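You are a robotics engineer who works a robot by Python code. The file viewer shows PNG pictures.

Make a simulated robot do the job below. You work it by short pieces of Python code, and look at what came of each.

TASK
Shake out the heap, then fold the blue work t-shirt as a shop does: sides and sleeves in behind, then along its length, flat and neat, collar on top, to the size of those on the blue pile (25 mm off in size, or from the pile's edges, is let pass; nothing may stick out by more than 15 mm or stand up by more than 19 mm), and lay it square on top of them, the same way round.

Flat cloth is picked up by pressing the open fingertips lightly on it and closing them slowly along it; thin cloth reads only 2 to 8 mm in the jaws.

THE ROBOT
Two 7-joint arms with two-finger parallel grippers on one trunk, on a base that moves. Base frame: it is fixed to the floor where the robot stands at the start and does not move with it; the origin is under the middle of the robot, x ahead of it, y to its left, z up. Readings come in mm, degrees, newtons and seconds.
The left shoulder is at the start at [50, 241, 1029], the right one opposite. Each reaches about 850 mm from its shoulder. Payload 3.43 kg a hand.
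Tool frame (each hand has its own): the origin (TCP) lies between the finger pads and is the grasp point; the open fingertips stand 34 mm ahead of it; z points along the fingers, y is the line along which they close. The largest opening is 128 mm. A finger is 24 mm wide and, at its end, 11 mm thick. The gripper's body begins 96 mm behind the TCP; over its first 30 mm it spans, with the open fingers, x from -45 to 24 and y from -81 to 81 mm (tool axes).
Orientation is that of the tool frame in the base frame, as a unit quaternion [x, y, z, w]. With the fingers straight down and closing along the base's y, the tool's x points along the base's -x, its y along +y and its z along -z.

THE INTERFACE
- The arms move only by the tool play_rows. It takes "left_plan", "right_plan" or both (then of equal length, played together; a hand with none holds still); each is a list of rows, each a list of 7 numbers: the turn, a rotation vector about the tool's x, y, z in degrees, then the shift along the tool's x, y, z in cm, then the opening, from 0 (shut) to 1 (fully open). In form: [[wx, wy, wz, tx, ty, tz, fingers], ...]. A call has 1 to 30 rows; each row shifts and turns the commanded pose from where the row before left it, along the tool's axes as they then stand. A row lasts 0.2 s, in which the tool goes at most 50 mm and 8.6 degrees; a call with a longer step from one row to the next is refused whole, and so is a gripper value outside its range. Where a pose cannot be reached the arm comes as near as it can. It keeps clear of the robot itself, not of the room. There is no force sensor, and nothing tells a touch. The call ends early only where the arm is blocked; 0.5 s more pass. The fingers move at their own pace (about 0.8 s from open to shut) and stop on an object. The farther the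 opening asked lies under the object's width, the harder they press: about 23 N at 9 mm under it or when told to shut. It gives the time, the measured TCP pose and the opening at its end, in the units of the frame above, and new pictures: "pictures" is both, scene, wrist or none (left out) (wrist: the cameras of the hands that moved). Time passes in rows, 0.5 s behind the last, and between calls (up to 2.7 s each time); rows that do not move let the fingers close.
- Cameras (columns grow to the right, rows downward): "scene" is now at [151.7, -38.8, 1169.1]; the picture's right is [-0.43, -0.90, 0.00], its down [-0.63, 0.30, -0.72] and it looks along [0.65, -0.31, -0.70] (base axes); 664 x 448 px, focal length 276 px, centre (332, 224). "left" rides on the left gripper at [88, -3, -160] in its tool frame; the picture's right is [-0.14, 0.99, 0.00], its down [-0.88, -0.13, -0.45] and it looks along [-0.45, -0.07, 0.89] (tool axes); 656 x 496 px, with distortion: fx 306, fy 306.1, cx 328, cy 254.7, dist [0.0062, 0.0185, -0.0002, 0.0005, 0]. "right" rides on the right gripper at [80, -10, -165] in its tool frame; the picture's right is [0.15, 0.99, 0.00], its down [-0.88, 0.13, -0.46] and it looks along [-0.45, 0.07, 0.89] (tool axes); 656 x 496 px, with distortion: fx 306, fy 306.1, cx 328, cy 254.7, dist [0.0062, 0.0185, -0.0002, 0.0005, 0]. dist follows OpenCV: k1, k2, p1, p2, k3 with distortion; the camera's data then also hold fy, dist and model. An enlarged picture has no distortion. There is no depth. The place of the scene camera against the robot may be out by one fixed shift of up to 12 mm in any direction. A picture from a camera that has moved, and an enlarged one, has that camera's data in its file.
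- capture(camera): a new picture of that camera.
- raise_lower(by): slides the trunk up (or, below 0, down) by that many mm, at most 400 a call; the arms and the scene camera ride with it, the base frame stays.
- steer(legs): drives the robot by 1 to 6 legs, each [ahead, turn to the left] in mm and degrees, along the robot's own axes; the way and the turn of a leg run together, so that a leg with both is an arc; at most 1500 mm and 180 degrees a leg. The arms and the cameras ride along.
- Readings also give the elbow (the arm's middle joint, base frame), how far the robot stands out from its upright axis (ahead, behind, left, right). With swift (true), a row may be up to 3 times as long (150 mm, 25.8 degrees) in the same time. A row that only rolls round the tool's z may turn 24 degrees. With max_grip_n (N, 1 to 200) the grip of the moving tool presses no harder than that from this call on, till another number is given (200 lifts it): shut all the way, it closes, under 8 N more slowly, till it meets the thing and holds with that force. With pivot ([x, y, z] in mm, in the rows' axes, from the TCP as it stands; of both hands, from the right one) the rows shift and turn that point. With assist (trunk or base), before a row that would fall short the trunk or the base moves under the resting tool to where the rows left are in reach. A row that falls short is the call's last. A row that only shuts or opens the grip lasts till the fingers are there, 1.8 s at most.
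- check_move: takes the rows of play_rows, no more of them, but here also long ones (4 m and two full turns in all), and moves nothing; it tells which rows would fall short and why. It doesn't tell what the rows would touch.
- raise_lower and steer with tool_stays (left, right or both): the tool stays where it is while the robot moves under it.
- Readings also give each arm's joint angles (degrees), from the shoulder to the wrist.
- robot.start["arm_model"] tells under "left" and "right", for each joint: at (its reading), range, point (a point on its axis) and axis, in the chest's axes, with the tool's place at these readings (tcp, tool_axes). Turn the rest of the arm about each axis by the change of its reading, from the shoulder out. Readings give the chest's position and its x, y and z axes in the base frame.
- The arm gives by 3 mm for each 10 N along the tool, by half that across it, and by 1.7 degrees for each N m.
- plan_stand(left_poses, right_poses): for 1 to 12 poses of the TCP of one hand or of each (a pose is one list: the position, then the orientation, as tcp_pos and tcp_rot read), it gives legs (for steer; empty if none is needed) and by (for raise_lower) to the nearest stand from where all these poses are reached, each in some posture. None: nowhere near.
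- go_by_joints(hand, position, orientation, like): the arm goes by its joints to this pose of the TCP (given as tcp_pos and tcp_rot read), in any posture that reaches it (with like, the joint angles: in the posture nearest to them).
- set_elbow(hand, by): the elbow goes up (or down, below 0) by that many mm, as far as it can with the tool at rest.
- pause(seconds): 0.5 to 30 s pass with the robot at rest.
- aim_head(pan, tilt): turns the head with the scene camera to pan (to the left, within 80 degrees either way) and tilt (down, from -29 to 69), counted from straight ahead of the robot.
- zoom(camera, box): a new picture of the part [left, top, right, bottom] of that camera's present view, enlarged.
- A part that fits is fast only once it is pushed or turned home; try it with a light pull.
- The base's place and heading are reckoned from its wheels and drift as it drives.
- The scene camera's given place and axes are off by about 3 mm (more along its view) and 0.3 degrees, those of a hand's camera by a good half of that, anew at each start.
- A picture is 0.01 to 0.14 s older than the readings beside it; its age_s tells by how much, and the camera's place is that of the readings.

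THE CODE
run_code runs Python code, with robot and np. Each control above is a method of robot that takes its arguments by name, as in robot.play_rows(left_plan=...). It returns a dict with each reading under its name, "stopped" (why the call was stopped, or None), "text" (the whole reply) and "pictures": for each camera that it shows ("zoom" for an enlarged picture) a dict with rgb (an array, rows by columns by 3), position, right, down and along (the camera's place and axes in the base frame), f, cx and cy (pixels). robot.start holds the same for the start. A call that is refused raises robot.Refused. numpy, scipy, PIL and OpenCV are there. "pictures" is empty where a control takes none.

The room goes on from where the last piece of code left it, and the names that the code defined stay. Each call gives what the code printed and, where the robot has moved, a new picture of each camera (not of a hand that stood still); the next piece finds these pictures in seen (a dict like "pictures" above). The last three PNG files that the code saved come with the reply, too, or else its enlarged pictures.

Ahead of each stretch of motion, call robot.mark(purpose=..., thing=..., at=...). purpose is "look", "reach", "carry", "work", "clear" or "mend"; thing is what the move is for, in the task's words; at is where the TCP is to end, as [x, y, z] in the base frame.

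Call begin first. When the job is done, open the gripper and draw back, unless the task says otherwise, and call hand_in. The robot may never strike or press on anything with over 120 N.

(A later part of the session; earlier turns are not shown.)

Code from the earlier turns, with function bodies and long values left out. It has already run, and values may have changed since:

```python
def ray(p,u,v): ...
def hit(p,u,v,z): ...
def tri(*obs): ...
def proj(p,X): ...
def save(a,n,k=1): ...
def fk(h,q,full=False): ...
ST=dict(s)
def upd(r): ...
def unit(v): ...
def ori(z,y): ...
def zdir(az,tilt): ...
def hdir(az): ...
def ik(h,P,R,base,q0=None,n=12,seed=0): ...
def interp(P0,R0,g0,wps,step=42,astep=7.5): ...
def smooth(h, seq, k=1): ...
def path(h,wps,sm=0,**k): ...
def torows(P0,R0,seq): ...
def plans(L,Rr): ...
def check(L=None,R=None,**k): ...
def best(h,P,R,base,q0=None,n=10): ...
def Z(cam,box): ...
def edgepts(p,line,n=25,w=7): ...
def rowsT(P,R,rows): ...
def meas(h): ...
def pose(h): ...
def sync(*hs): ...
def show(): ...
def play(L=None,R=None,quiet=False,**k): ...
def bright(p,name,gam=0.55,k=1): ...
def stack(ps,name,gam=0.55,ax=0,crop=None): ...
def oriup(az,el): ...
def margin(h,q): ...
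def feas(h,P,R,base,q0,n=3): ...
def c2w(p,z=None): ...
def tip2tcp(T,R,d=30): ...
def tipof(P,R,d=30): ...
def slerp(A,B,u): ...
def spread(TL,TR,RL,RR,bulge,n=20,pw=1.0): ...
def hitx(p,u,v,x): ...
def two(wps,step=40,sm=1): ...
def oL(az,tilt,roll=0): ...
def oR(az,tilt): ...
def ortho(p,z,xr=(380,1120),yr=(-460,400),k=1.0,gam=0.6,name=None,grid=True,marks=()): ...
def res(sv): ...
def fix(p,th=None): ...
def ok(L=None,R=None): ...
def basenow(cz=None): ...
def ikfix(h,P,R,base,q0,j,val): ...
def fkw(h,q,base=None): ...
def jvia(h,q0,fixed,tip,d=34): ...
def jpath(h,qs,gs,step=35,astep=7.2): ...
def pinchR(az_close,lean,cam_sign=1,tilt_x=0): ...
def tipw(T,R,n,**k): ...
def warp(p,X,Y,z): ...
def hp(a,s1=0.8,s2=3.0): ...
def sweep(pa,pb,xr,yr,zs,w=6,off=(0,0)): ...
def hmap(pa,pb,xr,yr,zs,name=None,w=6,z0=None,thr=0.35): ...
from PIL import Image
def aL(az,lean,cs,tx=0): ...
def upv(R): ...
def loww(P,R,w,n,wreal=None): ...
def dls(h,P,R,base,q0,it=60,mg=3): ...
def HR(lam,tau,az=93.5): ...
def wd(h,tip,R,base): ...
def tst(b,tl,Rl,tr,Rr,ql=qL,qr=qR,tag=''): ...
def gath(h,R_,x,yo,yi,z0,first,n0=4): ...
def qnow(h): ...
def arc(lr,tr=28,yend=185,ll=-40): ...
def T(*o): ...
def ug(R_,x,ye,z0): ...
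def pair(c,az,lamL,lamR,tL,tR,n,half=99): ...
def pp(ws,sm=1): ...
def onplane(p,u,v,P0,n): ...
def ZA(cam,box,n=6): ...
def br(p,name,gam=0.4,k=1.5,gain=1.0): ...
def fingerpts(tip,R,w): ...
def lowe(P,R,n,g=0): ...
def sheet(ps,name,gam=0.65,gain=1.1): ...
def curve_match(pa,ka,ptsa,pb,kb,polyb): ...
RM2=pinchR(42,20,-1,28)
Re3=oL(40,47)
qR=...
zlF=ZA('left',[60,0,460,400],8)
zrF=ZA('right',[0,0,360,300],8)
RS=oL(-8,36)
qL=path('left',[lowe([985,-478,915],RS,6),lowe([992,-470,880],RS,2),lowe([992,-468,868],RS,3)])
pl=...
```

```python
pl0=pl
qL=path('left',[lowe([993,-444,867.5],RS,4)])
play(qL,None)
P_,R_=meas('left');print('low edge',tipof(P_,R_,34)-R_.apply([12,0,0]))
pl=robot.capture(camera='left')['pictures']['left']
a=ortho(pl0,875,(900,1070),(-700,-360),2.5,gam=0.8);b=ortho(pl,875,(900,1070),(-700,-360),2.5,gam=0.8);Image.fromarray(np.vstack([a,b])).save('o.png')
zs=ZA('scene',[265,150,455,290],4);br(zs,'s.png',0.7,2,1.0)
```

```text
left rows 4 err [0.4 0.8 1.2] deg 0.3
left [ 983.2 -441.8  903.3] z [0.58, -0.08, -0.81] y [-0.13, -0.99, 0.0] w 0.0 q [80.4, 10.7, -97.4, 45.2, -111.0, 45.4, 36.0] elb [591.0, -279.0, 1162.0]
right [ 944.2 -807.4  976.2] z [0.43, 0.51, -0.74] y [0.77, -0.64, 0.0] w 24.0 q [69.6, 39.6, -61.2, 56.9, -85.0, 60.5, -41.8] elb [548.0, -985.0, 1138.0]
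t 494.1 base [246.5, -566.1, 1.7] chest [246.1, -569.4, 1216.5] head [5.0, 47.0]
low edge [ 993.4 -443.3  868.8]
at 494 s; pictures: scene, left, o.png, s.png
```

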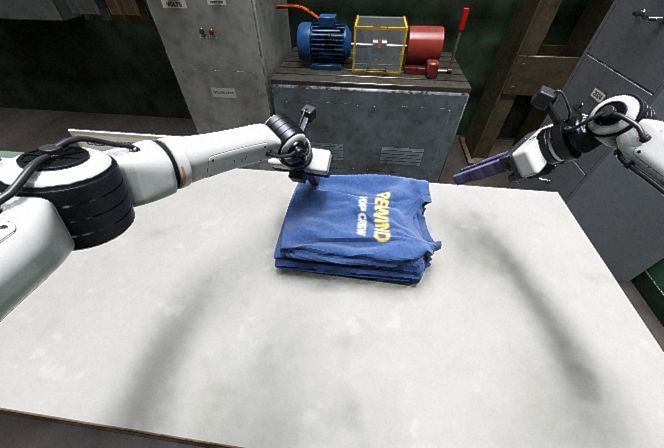

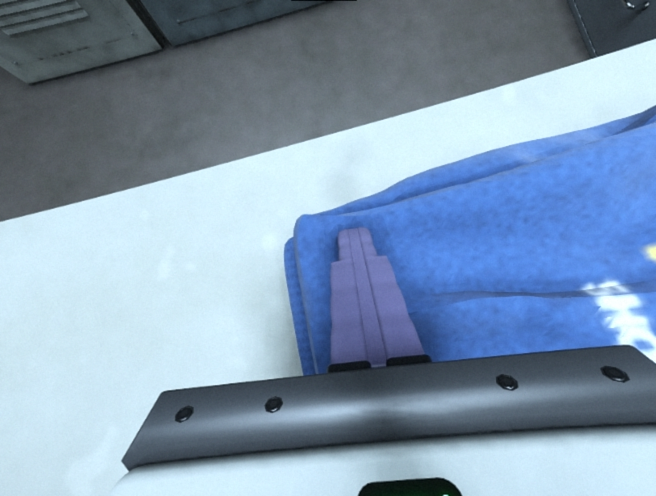

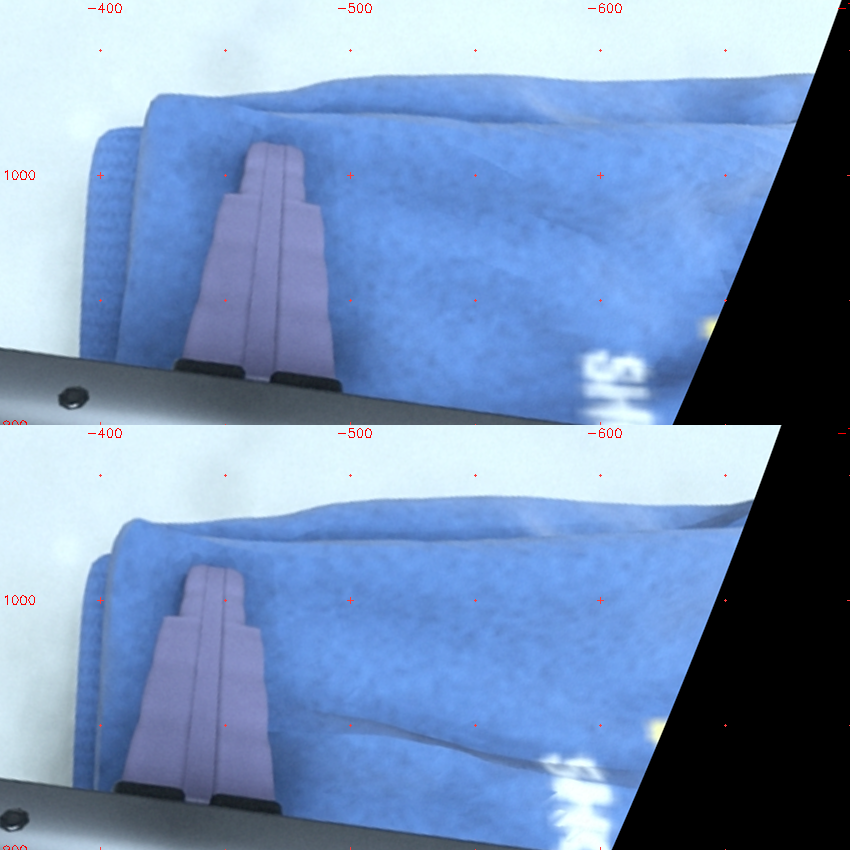

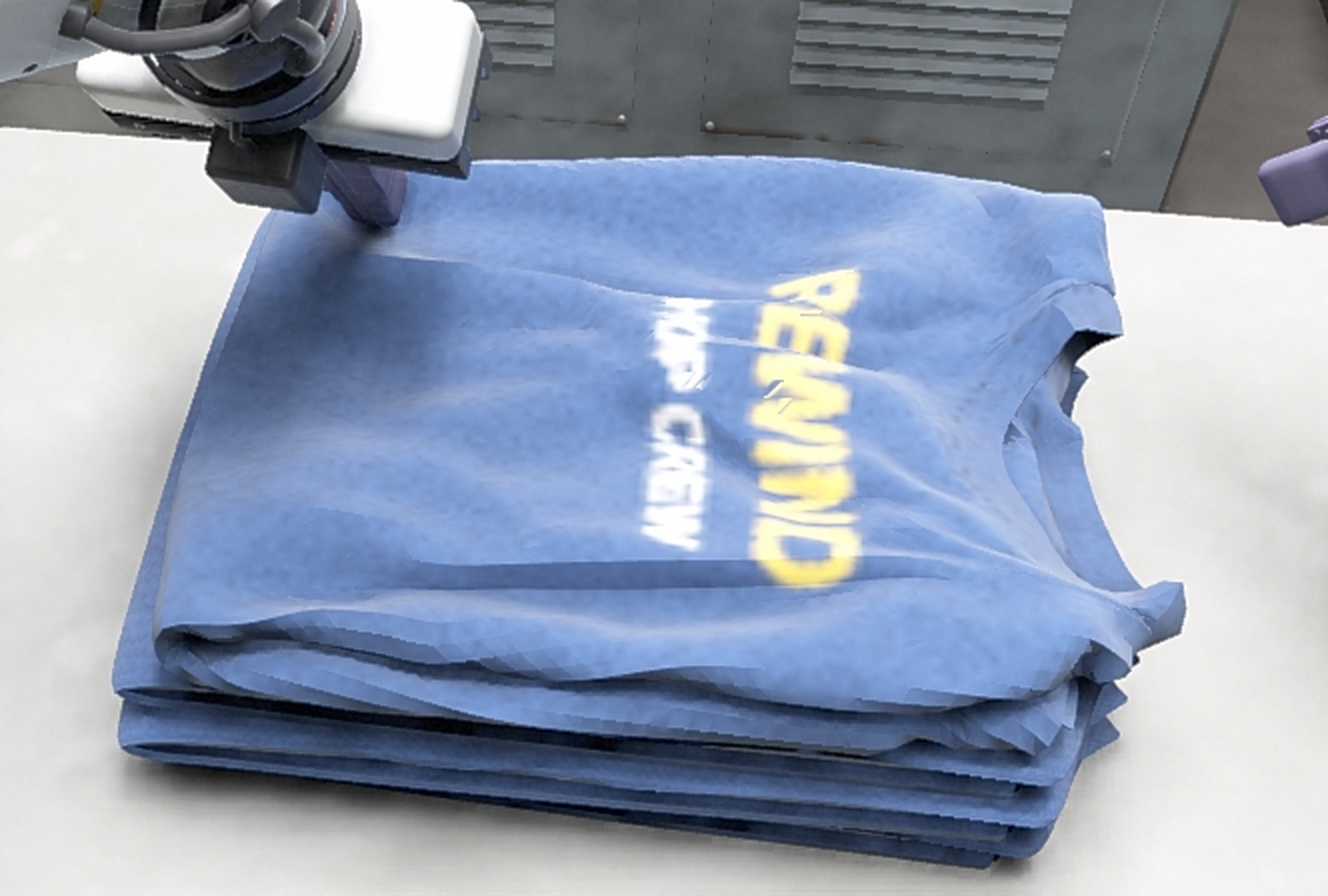

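```python
RS2=oL(0,14)
qL=path('left',[lowe([993,-432,868],RS,2),lowe([990,-433,905],RS,2),lowe([900,-455,925],oL(-4,26),3),lowe([812,-474,912],RS2,3),lowe([810,-472,880],RS2,2),lowe([810,-472,869],RS2,3)])
print(ok(qL,None))
if ok(qL,None)[0]:
    play(qL,None)
    P_,R_=meas('left');print('low edge',tipof(P_,R_,34)-R_.apply([12,0,0]))
    pl=robot.capture(camera='left')['pictures']['left'];bright(pl,'l.png',0.8,2)
    zs=ZA('scene',[265,150,455,290],4);br(zs,'s.png',0.7,2,1.0)
print({k:v for k,v in ST.items() if 'stand' in k or 'out' in k})
```

```text
(True, 'every row is in reach')
left rows 15 err [1.  0.9 0.3] deg 0.3
left [ 814.4 -471.1  905.2] z [0.24, -0.0, -0.97] y [0.0, -1.0, 0.0] w 0.0 q [85.2, 19.5, -98.6, 78.5, -104.9, 71.8, 61.1] elb [583.0, -232.0, 1192.0]
right [ 944.3 -807.5  976.1] z [0.43, 0.51, -0.74] y [0.77, -0.64, 0.0] w 24.0 q [69.3, 39.5, -61.2, 56.7, -85.0, 60.2, -42.1] elb [548.0, -985.0, 1140.0]
t 498.0 base [246.5, -566.1, 1.7] chest [246.3, -569.4, 1219.7] head [5.0, 47.0]
low edge [ 811.1 -471.2  869.3]
{'stands out': [730.0, 280.0, 390.0, 490.0], "left joints allow a turn about the tool's z of": [230.0, -110.0], "right joints allow a turn about the tool's z of": [210.0, -130.0]}
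at 498 s; pictures: scene, left, l.png, s.png
```

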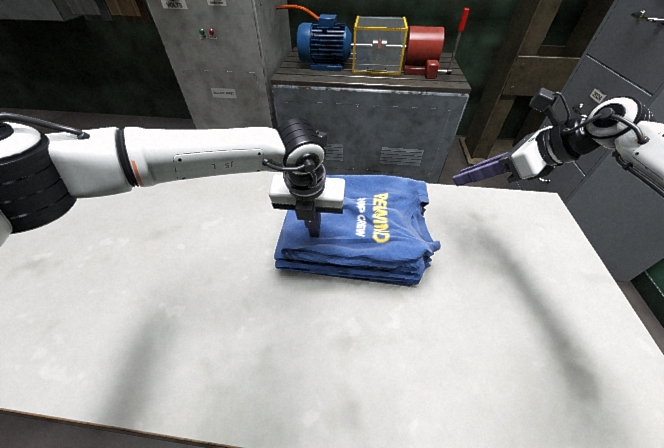

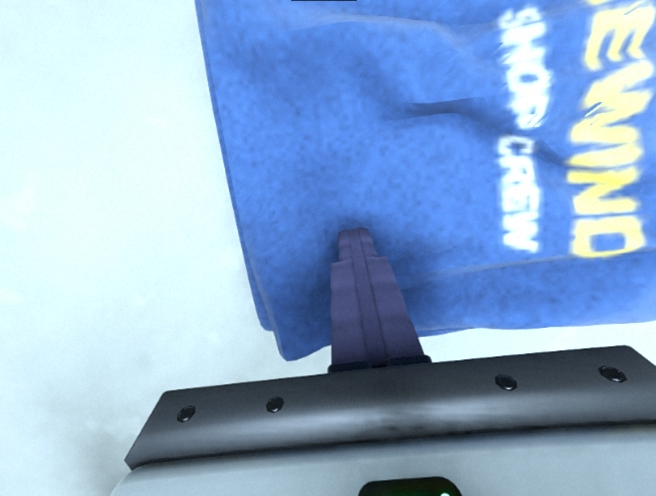

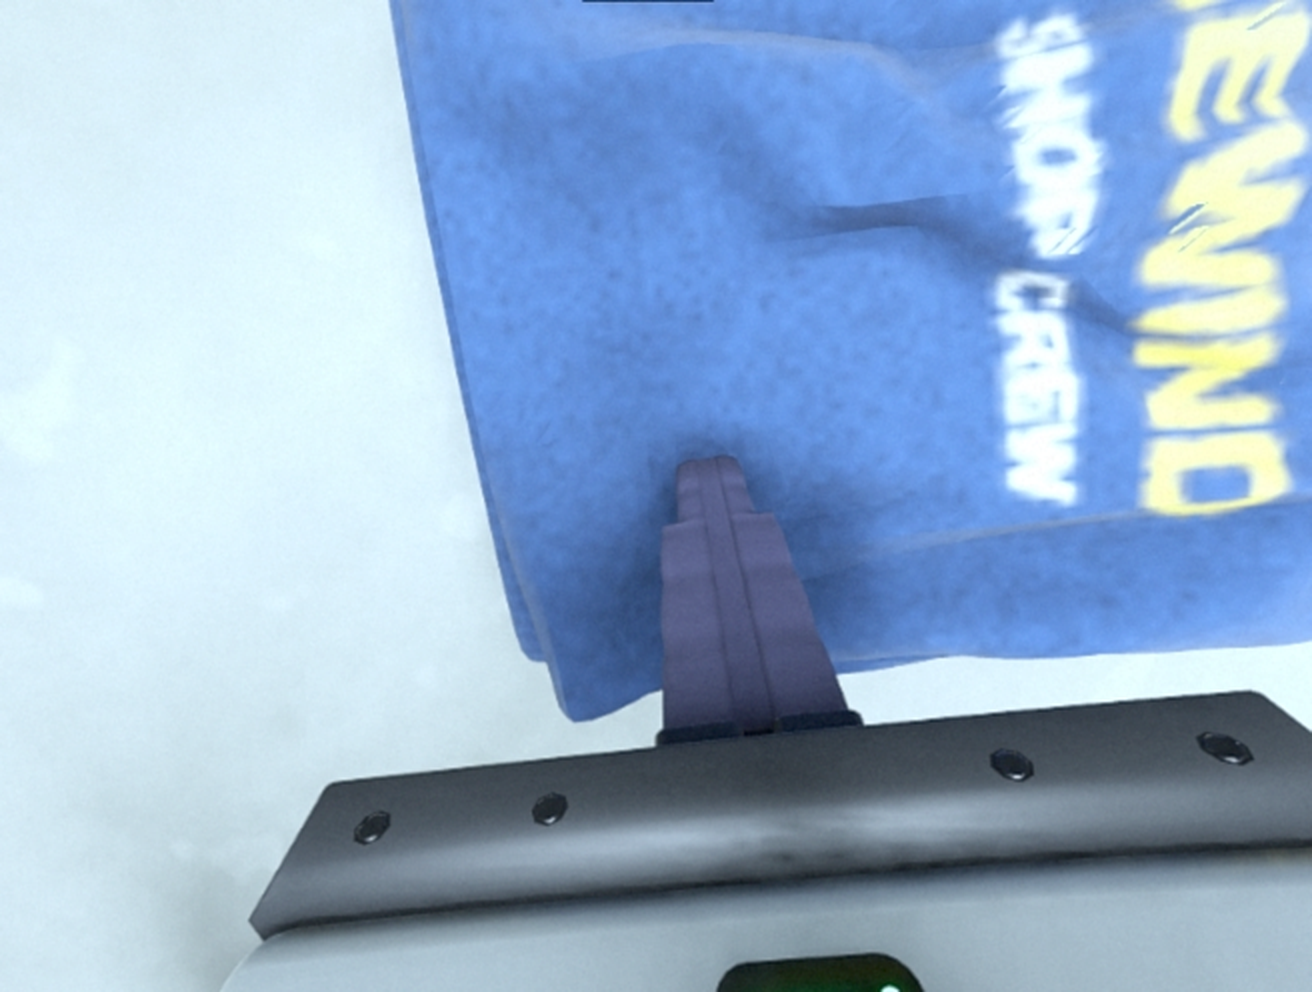

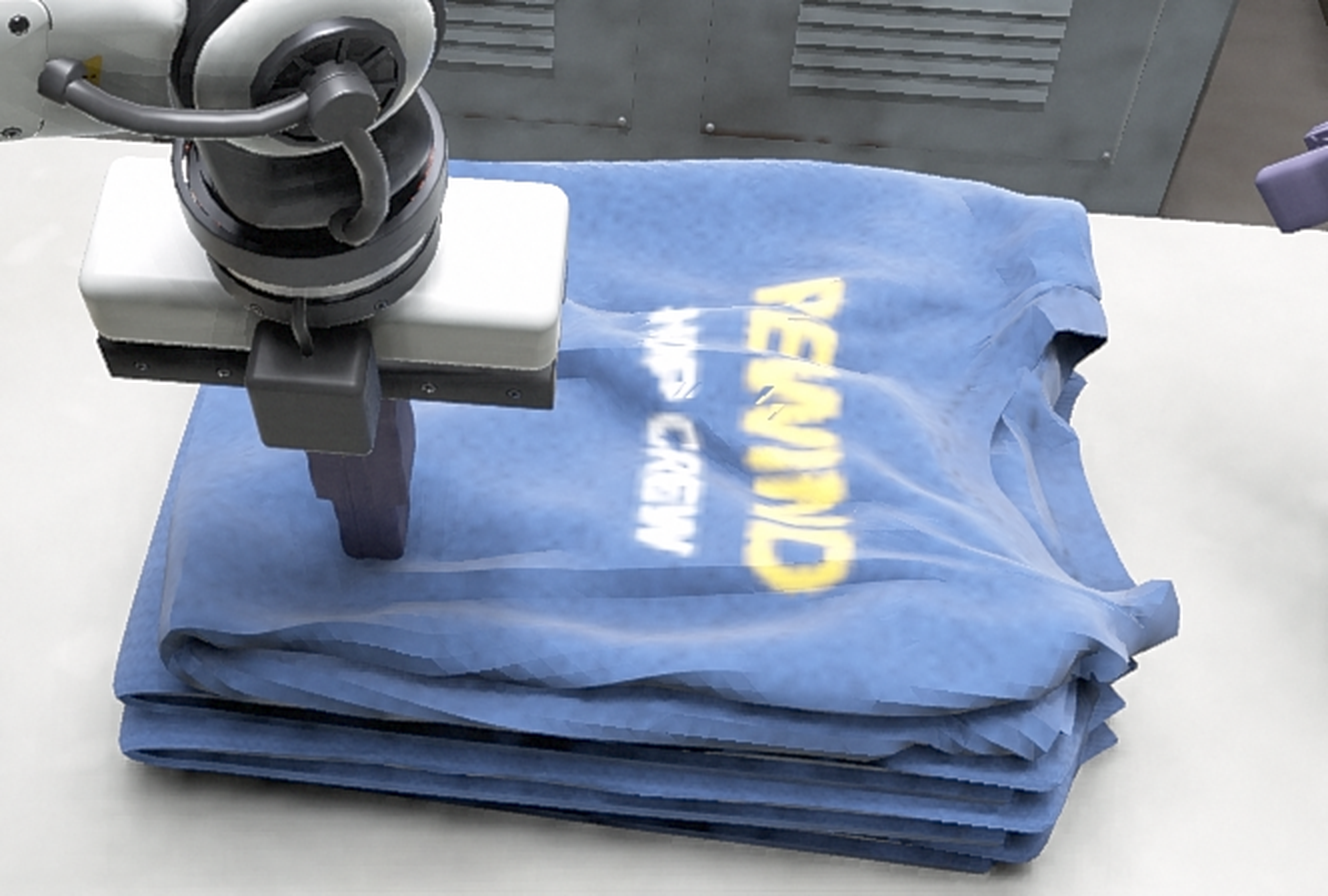

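```python
qL=path('left',[lowe([810,-471,867.3],RS2,1),lowe([803,-446,867.3],RS2,4)])
play(qL,None)
P_,R_=meas('left');print('low edge',tipof(P_,R_,34)-R_.apply([12,0,0]))
pl=robot.capture(camera='left')['pictures']['left'];ortho(pl,880,(720,1000),(-700,-360),2.5,gam=0.8,name='o.png');print(pl['position'])
zs=ZA('scene',[265,150,455,290],4);br(zs,'s.png',0.7,2,1.0)
```

```text
left rows 5 err [0.6 0.3 0.9] deg 0.4
left [ 807.  -445.7  904.1] z [0.25, -0.0, -0.97] y [0.0, -1.0, 0.0] w 0.0 q [85.2, 24.3, -98.8, 82.9, -105.5, 71.2, 60.7] elb [574.0, -208.0, 1192.0]
right [ 944.2 -807.4  976.2] z [0.43, 0.51, -0.74] y [0.77, -0.64, 0.0] w 24.0 q [69.3, 39.5, -61.2, 56.7, -85.0, 60.2, -42.1] elb [548.0, -984.0, 1140.0]
t 499.4 base [246.5, -566.1, 1.7] chest [246.1, -569.4, 1219.7] head [5.0, 47.0]
low edge [ 803.7 -445.9  868.2]
[ 857.1 -440.  1082.2]
at 500 s; pictures: scene, left, o.png, s.png
```

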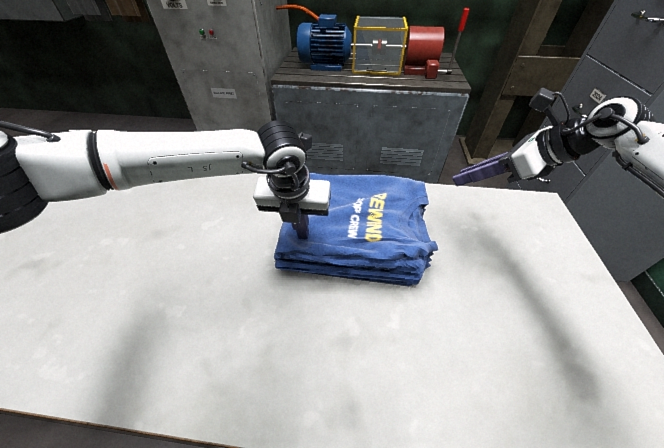

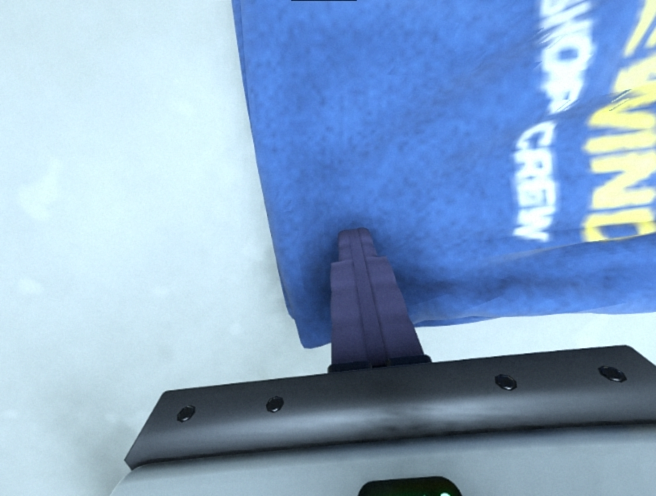

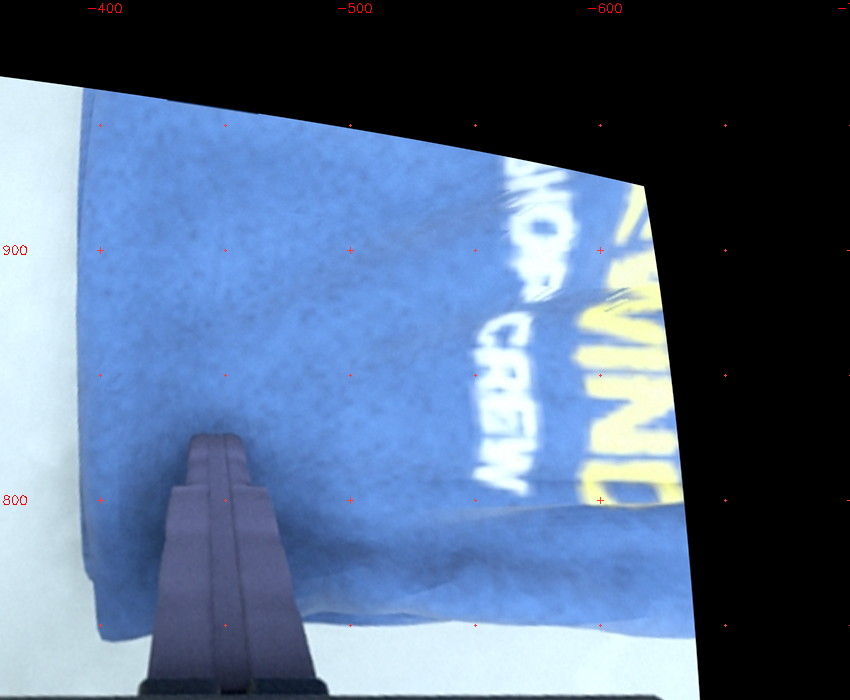

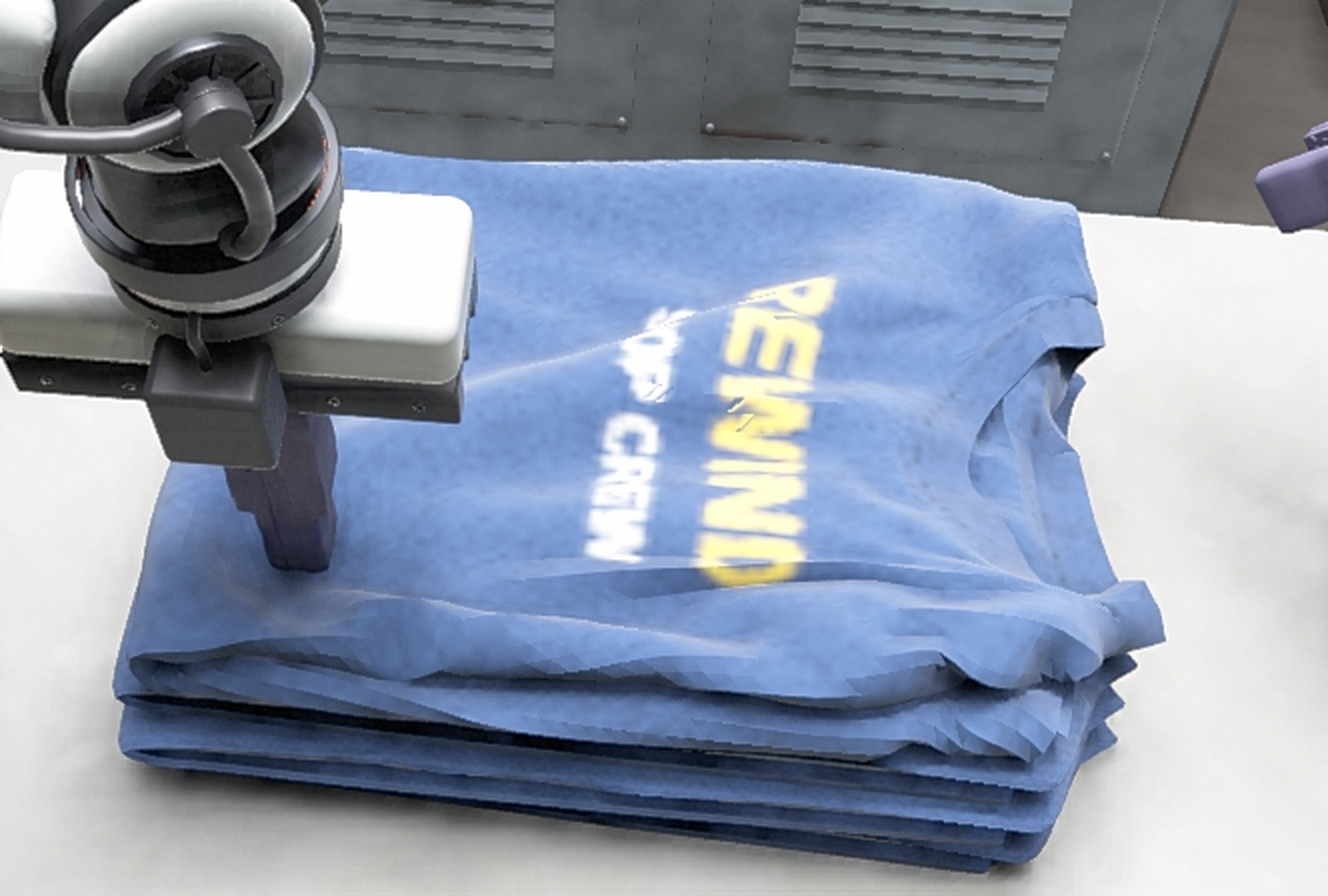

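```python
qL=path('left',[lowe([803,-447,905],RS2,2),tipw([765,-560,985],oL(0,35),6)])
print(ok(qL,None))
robot.mark(purpose='look',thing='folded t-shirt on the pile',at=[float(v) for v in qL[-1][0]])
play(qL,None)
zlF=ZA('left',[130,0,560,330],8);print(zlF['position'])
pl=robot.capture(camera='left')['pictures']['left'];ortho(pl,882,(720,1080),(-800,-360),2.4,gam=0.8,name='o.png')
zrF=ZA('right',[0,0,360,310],8);zs=ZA('scene',[265,150,455,290],8)
H2,X,Y=hmap(zlF,zrF,(730,1050),(-780,-380),list(range(856,926,2)),name='a.png',z0=(856,916))
br(zs,'s.png',0.7,2,1.0)
```

```text
(True, 'every row is in reach')
left rows 8 err [0.8 0.4 0. ] deg 0.2
left [ 746.3 -559.6 1012.9] z [0.57, 0.0, -0.82] y [0.0, -1.0, 0.0] w 0.0 q [96.6, 13.7, -98.5, 106.3, -121.0, 83.1, 95.1] elb [591.0, -262.9, 1249.0]
right [ 944.4 -807.3  975.9] z [0.43, 0.51, -0.74] y [0.77, -0.64, 0.0] w 24.0 q [70.0, 39.7, -62.2, 56.8, -84.3, 60.1, -41.9] elb [548.0, -985.0, 1140.0]
t 501.8 base [246.5, -566.1, 1.7] chest [246.4, -569.4, 1216.9] head [5.0, 47.0]
[ 730.1 -553.9 1194.5]
offset 0.0 score 0.76 valid 0.56
at 502 s; pictures: scene, left, o.png, a.png, s.png
```

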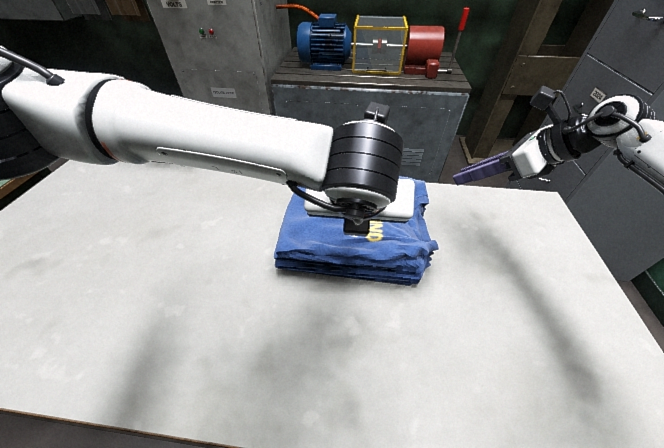

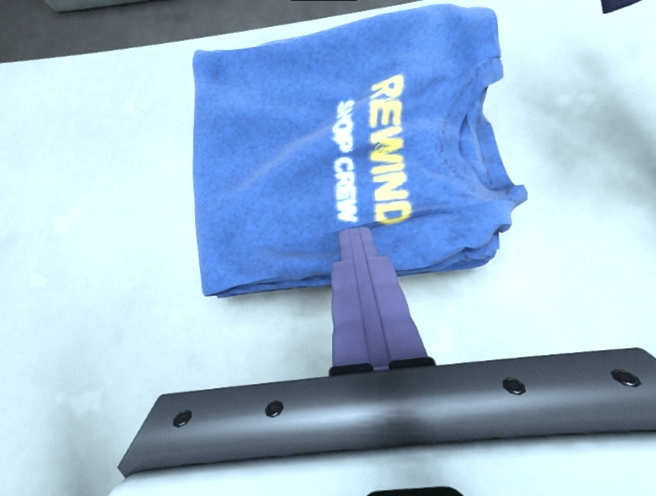

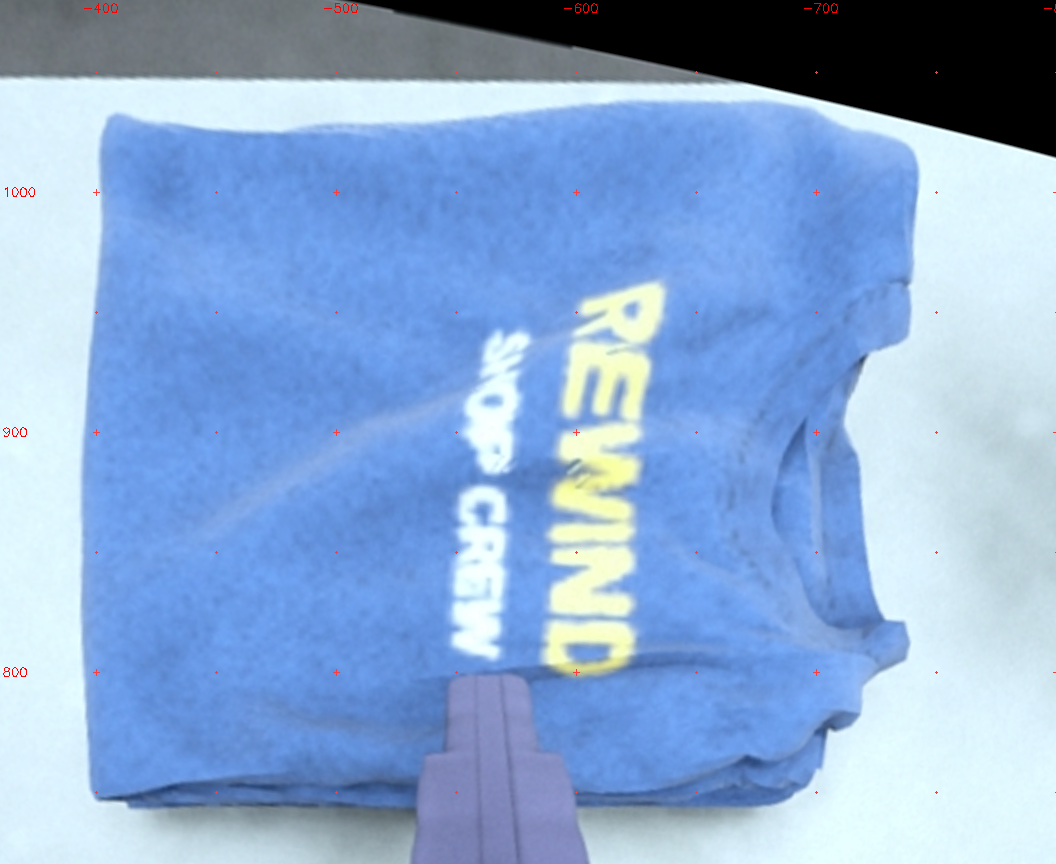

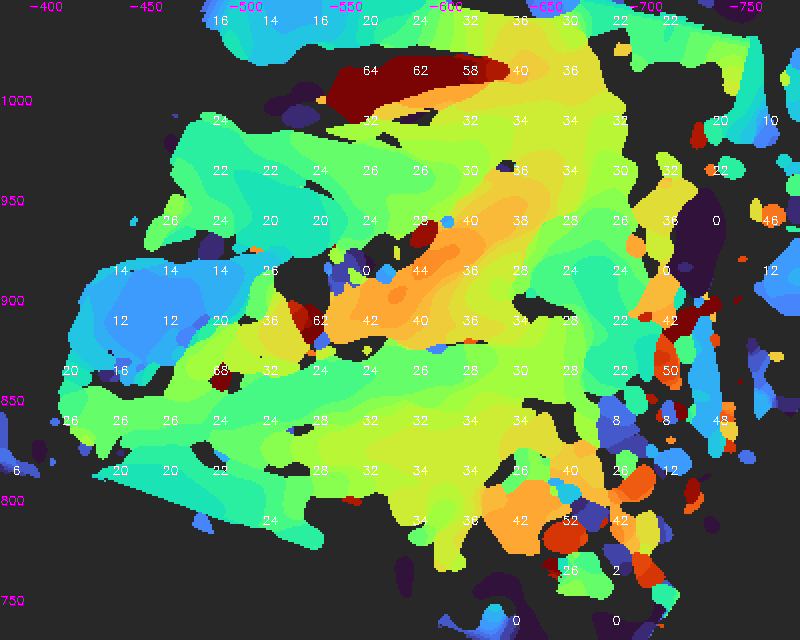

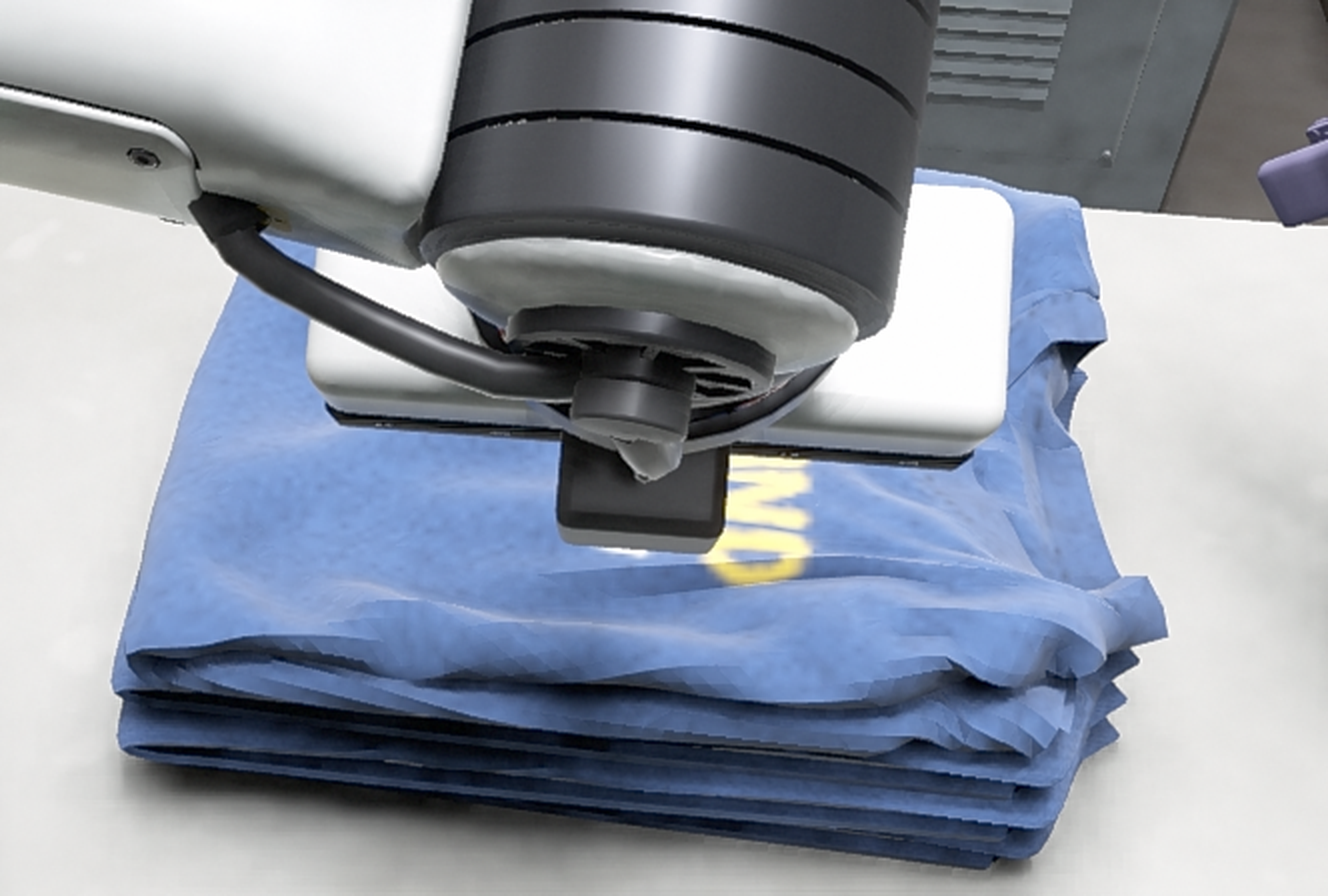

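```python
sync()
show()
pl=robot.capture(camera='left')['pictures']['left']
ps=ZA('scene',[265,150,455,290],6)
br(ps,'s.png',0.7,1,1.0)
pl=ZA('left',[130,0,560,330],6)
br(pl,'l.png',0.7,1,1.0)
```

```text
left [ 746.3 -559.6 1012.9] z [0.57, 0.0, -0.82] y [0.0, -1.0, 0.0] w 0.0 q [96.6, 13.7, -98.5, 106.3, -121.0, 83.1, 95.1] elb [591.0, -262.9, 1249.0]
right [ 944.4 -807.3  975.9] z [0.43, 0.51, -0.74] y [0.77, -0.64, 0.0] w 24.0 q [70.0, 39.7, -62.2, 56.8, -84.3, 60.1, -41.9] elb [548.0, -985.0, 1140.0]
t 501.8 base [246.5, -566.1, 1.7] chest [246.4, -569.4, 1216.9] head [5.0, 47.0]
at 502 s; pictures: s.png, l.png
```

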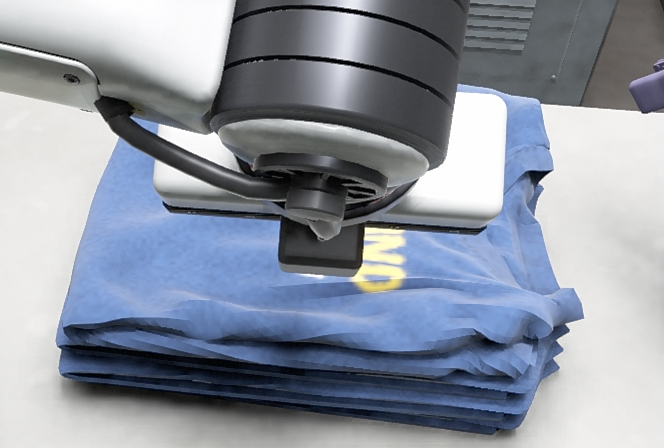

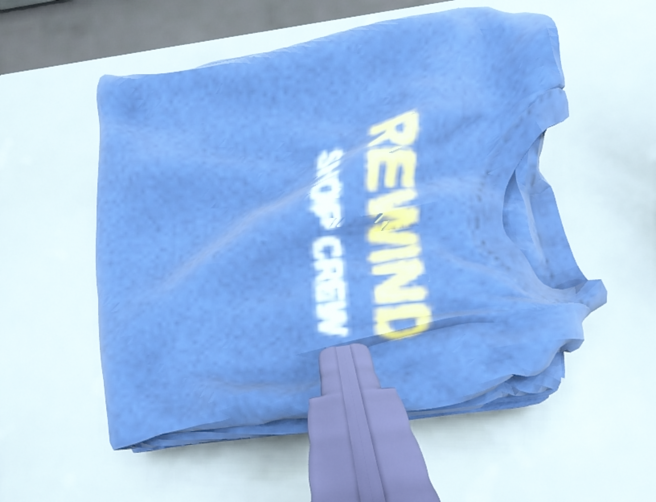

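```python
pa=ZA('left',[130,0,560,330],10);pb=ZA('right',[0,0,360,310],10)
H,X,Y=hmap(pa,pb,(720,1070),(-780,-360),list(np.arange(850,925,1.5)),name='h.png',z0=(856,916))
ortho(pa,882,(700,1080),(-800,-340),k=2,gam=1.4,name='o.png')
br(pb,'r.png',0.8,1,1.0)
print(np.nanpercentile(H[50:300,50:360]-856,[5,25,50,75,95]))
```

```text
offset 0.0 score 0.78 valid 0.52
code49:8: RuntimeWarning: invalid value encountered in power
  im=(255*(im/255.)**gam).astype(np.uint8).copy()
code49:8: RuntimeWarning: invalid value encountered in cast
  im=(255*(im/255.)**gam).astype(np.uint8).copy()
[ 7.5 22.5 28.5 34.5 48. ]
at 502 s; pictures: h.png, o.png, r.png
```

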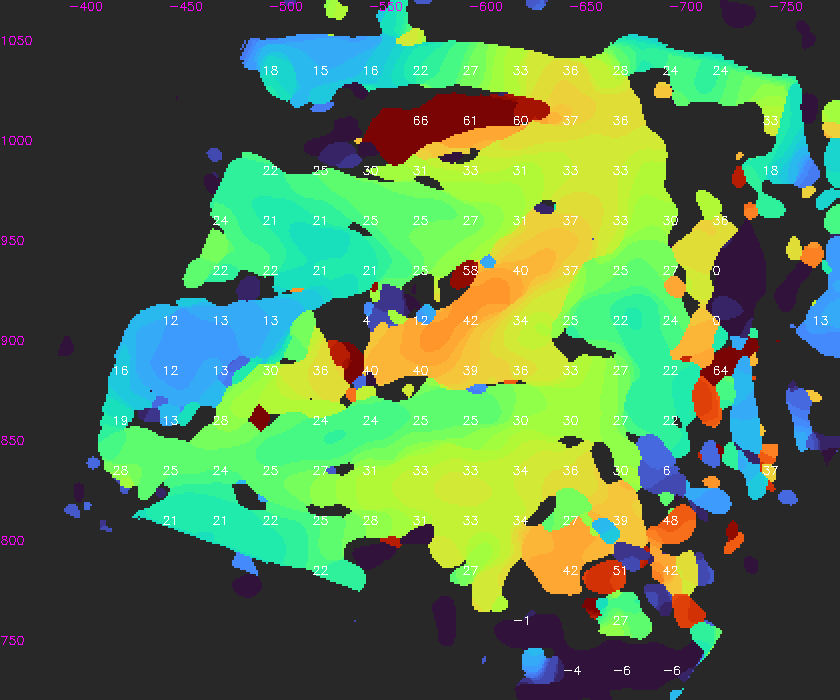

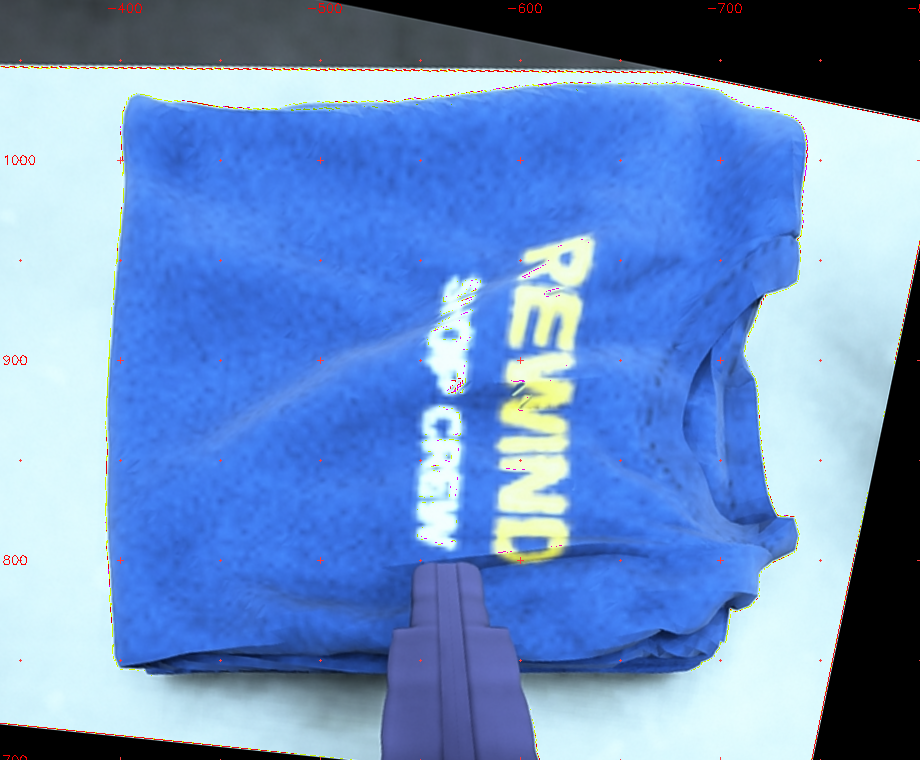

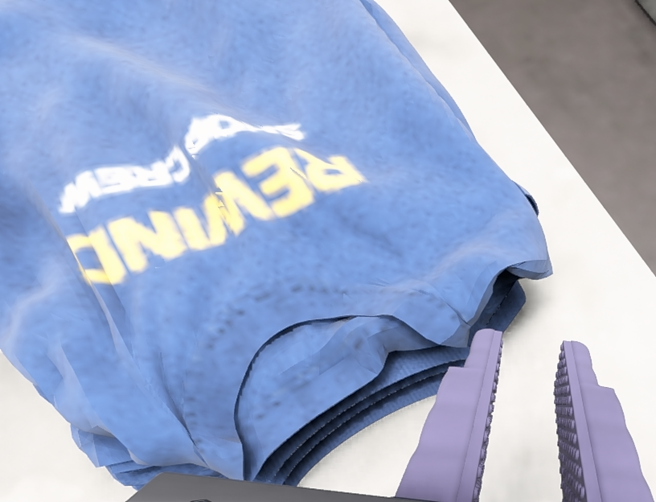

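```python
p1=ZA('left',[380,150,550,290],8);br(p1,'a.png',1.3,1.3,1.0)
p2=ZA('scene',[355,215,445,280],8);br(p2,'b.png',0.8,1.3,1.0)
p3=ZA('right',[0,170,180,310],8);br(p3,'c.png',1.0,1.3,1.0)
```

```text
at 502 s; pictures: a.png, b.png, c.png
```

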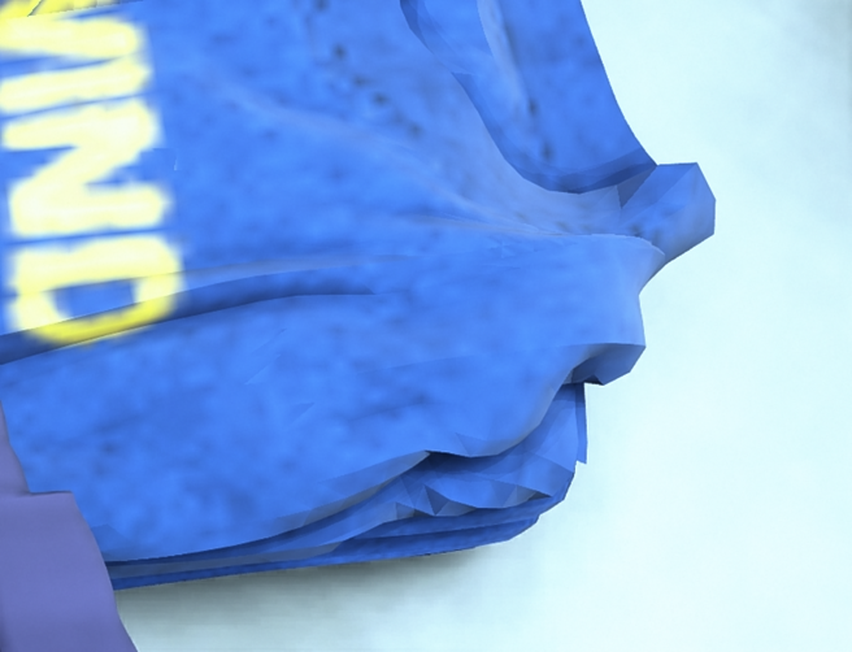

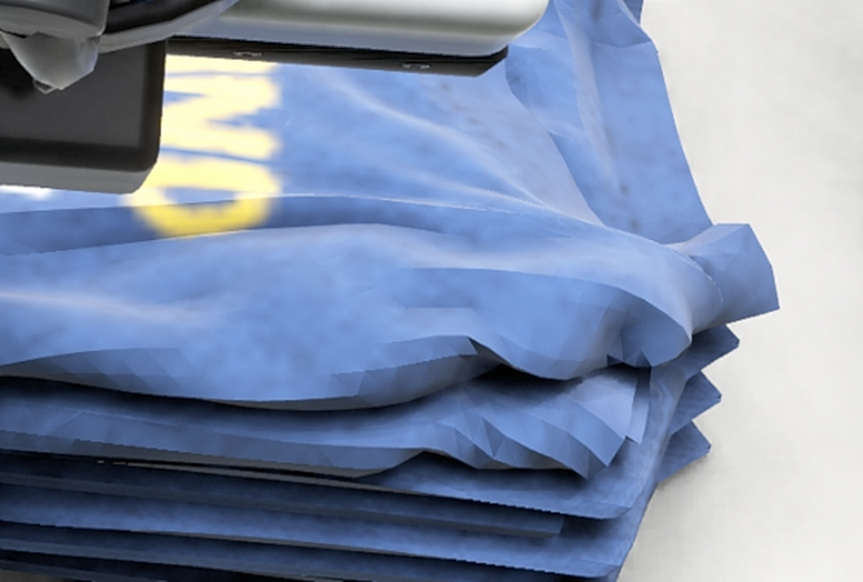

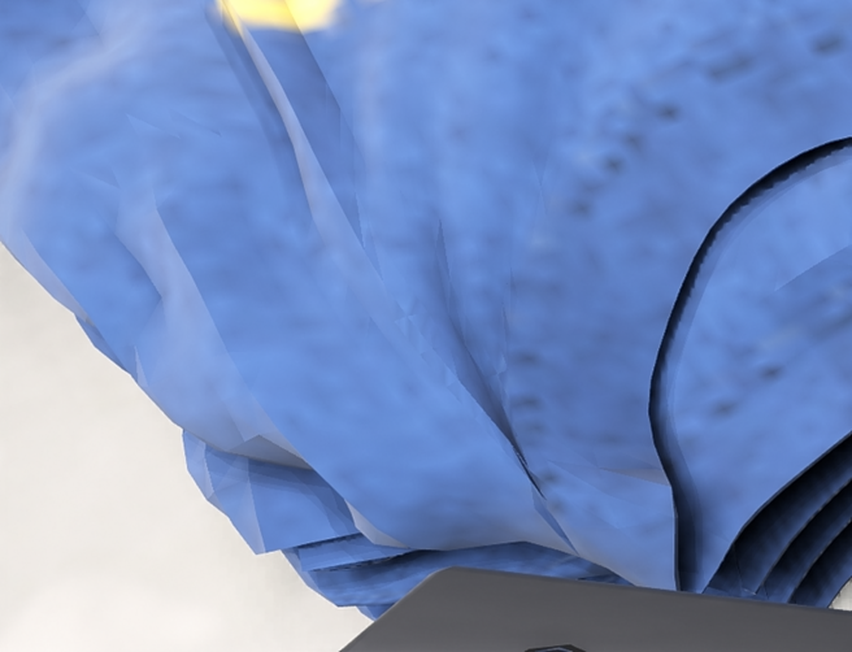

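```python
PA0=pa;PB0=pb
Rl=oL(-8,36)
robot.mark(purpose='reach',thing='blue work t-shirt',at=[960,-503,935])
L=path('left',[lowe([900,-525,945],Rl,4),lowe([975,-505,908],Rl,4)])
print(ok(L)[0])
if ok(L)[0]:
    play(L)
    pc=ZA('left',[150,40,620,400],8);br(pc,'a.png',1.3,1.3,1.0);print(pc['position'])
    pc['rgb']=np.clip(pc['rgb'],0,255).astype(np.uint8)
    ortho(pc,868,(900,1080),(-760,-360),k=2.5,gam=1.3,name='o.png')
```

```text
True
left rows 8 err [ 0.5  0.4 -0.9] deg 0.4
left [ 965.3 -503.2  941.7] z [0.58, -0.08, -0.81] y [-0.14, -0.99, -0.0] w 0.0 q [85.0, 6.6, -98.8, 50.4, -112.6, 51.6, 44.5] elb [597.0, -301.0, 1186.9]
right [ 944.6 -807.5  975.9] z [0.43, 0.51, -0.74] y [0.77, -0.64, 0.0] w 24.0 q [70.0, 39.7, -62.2, 56.9, -84.4, 60.1, -41.8] elb [548.0, -986.0, 1140.0]
t 503.8 base [246.6, -566.1, 1.7] chest [246.6, -569.4, 1217.0] head [5.0, 47.0]
[ 947.5 -496.1 1124.7]
at 504 s; pictures: scene, left, a.png, o.png
```

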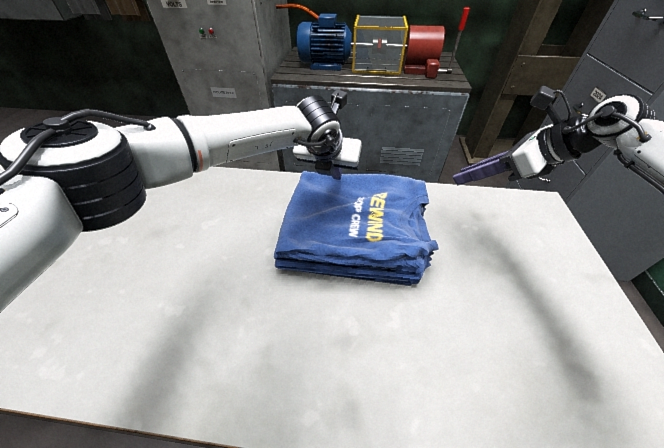

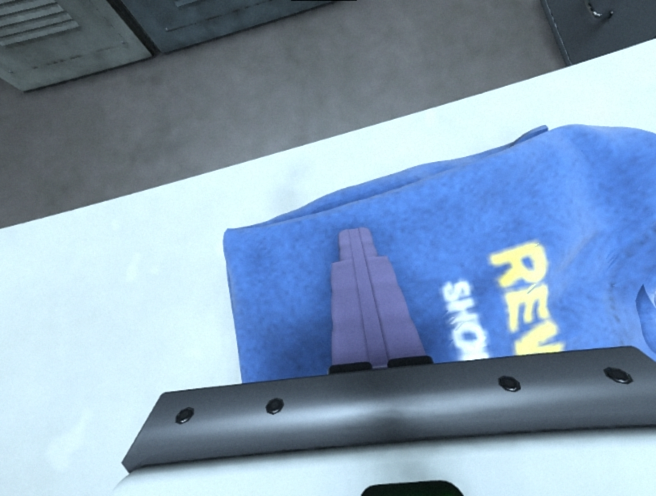

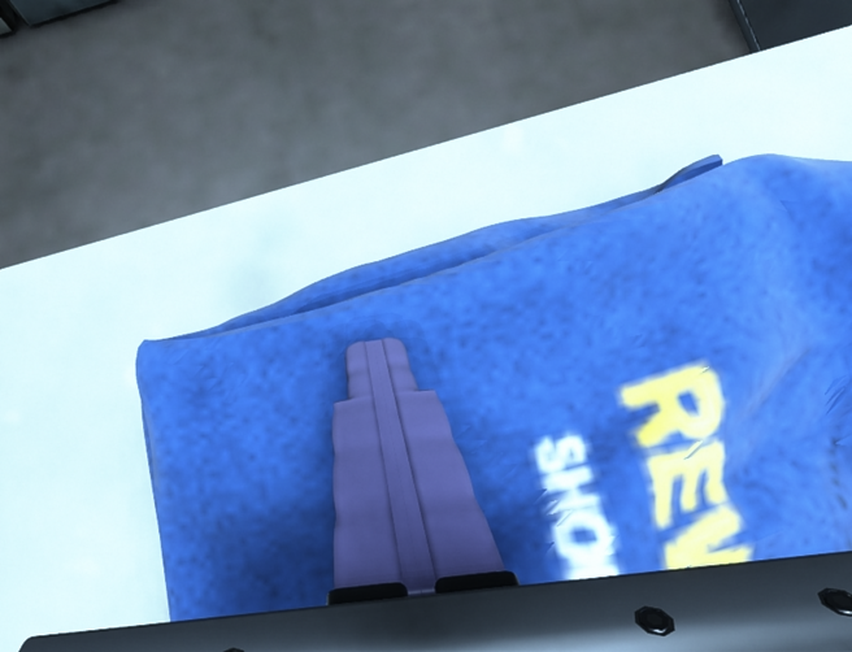

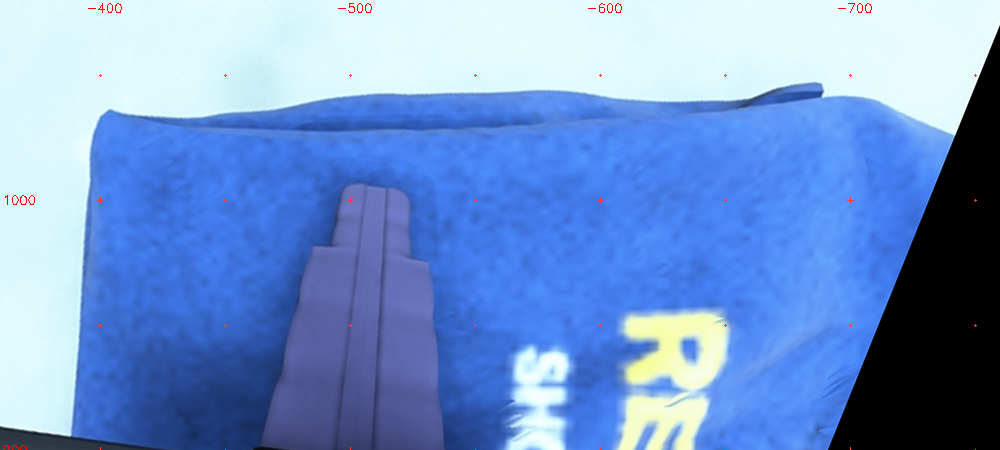

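```python
def edgeview(name='o.png',z=868,box=[150,40,656,400],xr=(900,1080),yr=(-760,-360),n=6):
    p=ZA('left',box,n);p['rgb']=np.clip(p['rgb'],0,255).astype(np.uint8)
    ortho(p,z,xr,yr,k=2.5,gam=1.3,name=name);print('cam',p['position']);return p
def lowz(h='left'):
    P,R=meas(h);return tipof(P,R,34)-R.apply([12,0,0])
PC0=pc
robot.mark(purpose='mend',thing='far side fold of the blue work t-shirt',at=[960,-520,900])
L=path('left',[lowe([992,-520,880],Rl,2),lowe([992,-520,865],Rl,3)])
print(ok(L)[0])
play(L,quiet=True);print(lowz())
p1=edgeview('a.png')
L=path('left',[lowe([976,-520,865],Rl,4)])
play(L,quiet=True);print(lowz())
p2=edgeview('b.png')
```

```text
True
[ 992.6 -520.   868. ]
cam [ 962.9 -511.8 1085.8]
[ 978.2 -519.8  867.3]
cam [ 947.2 -511.3 1085. ]
at 506 s; pictures: scene, left, a.png, b.png
```

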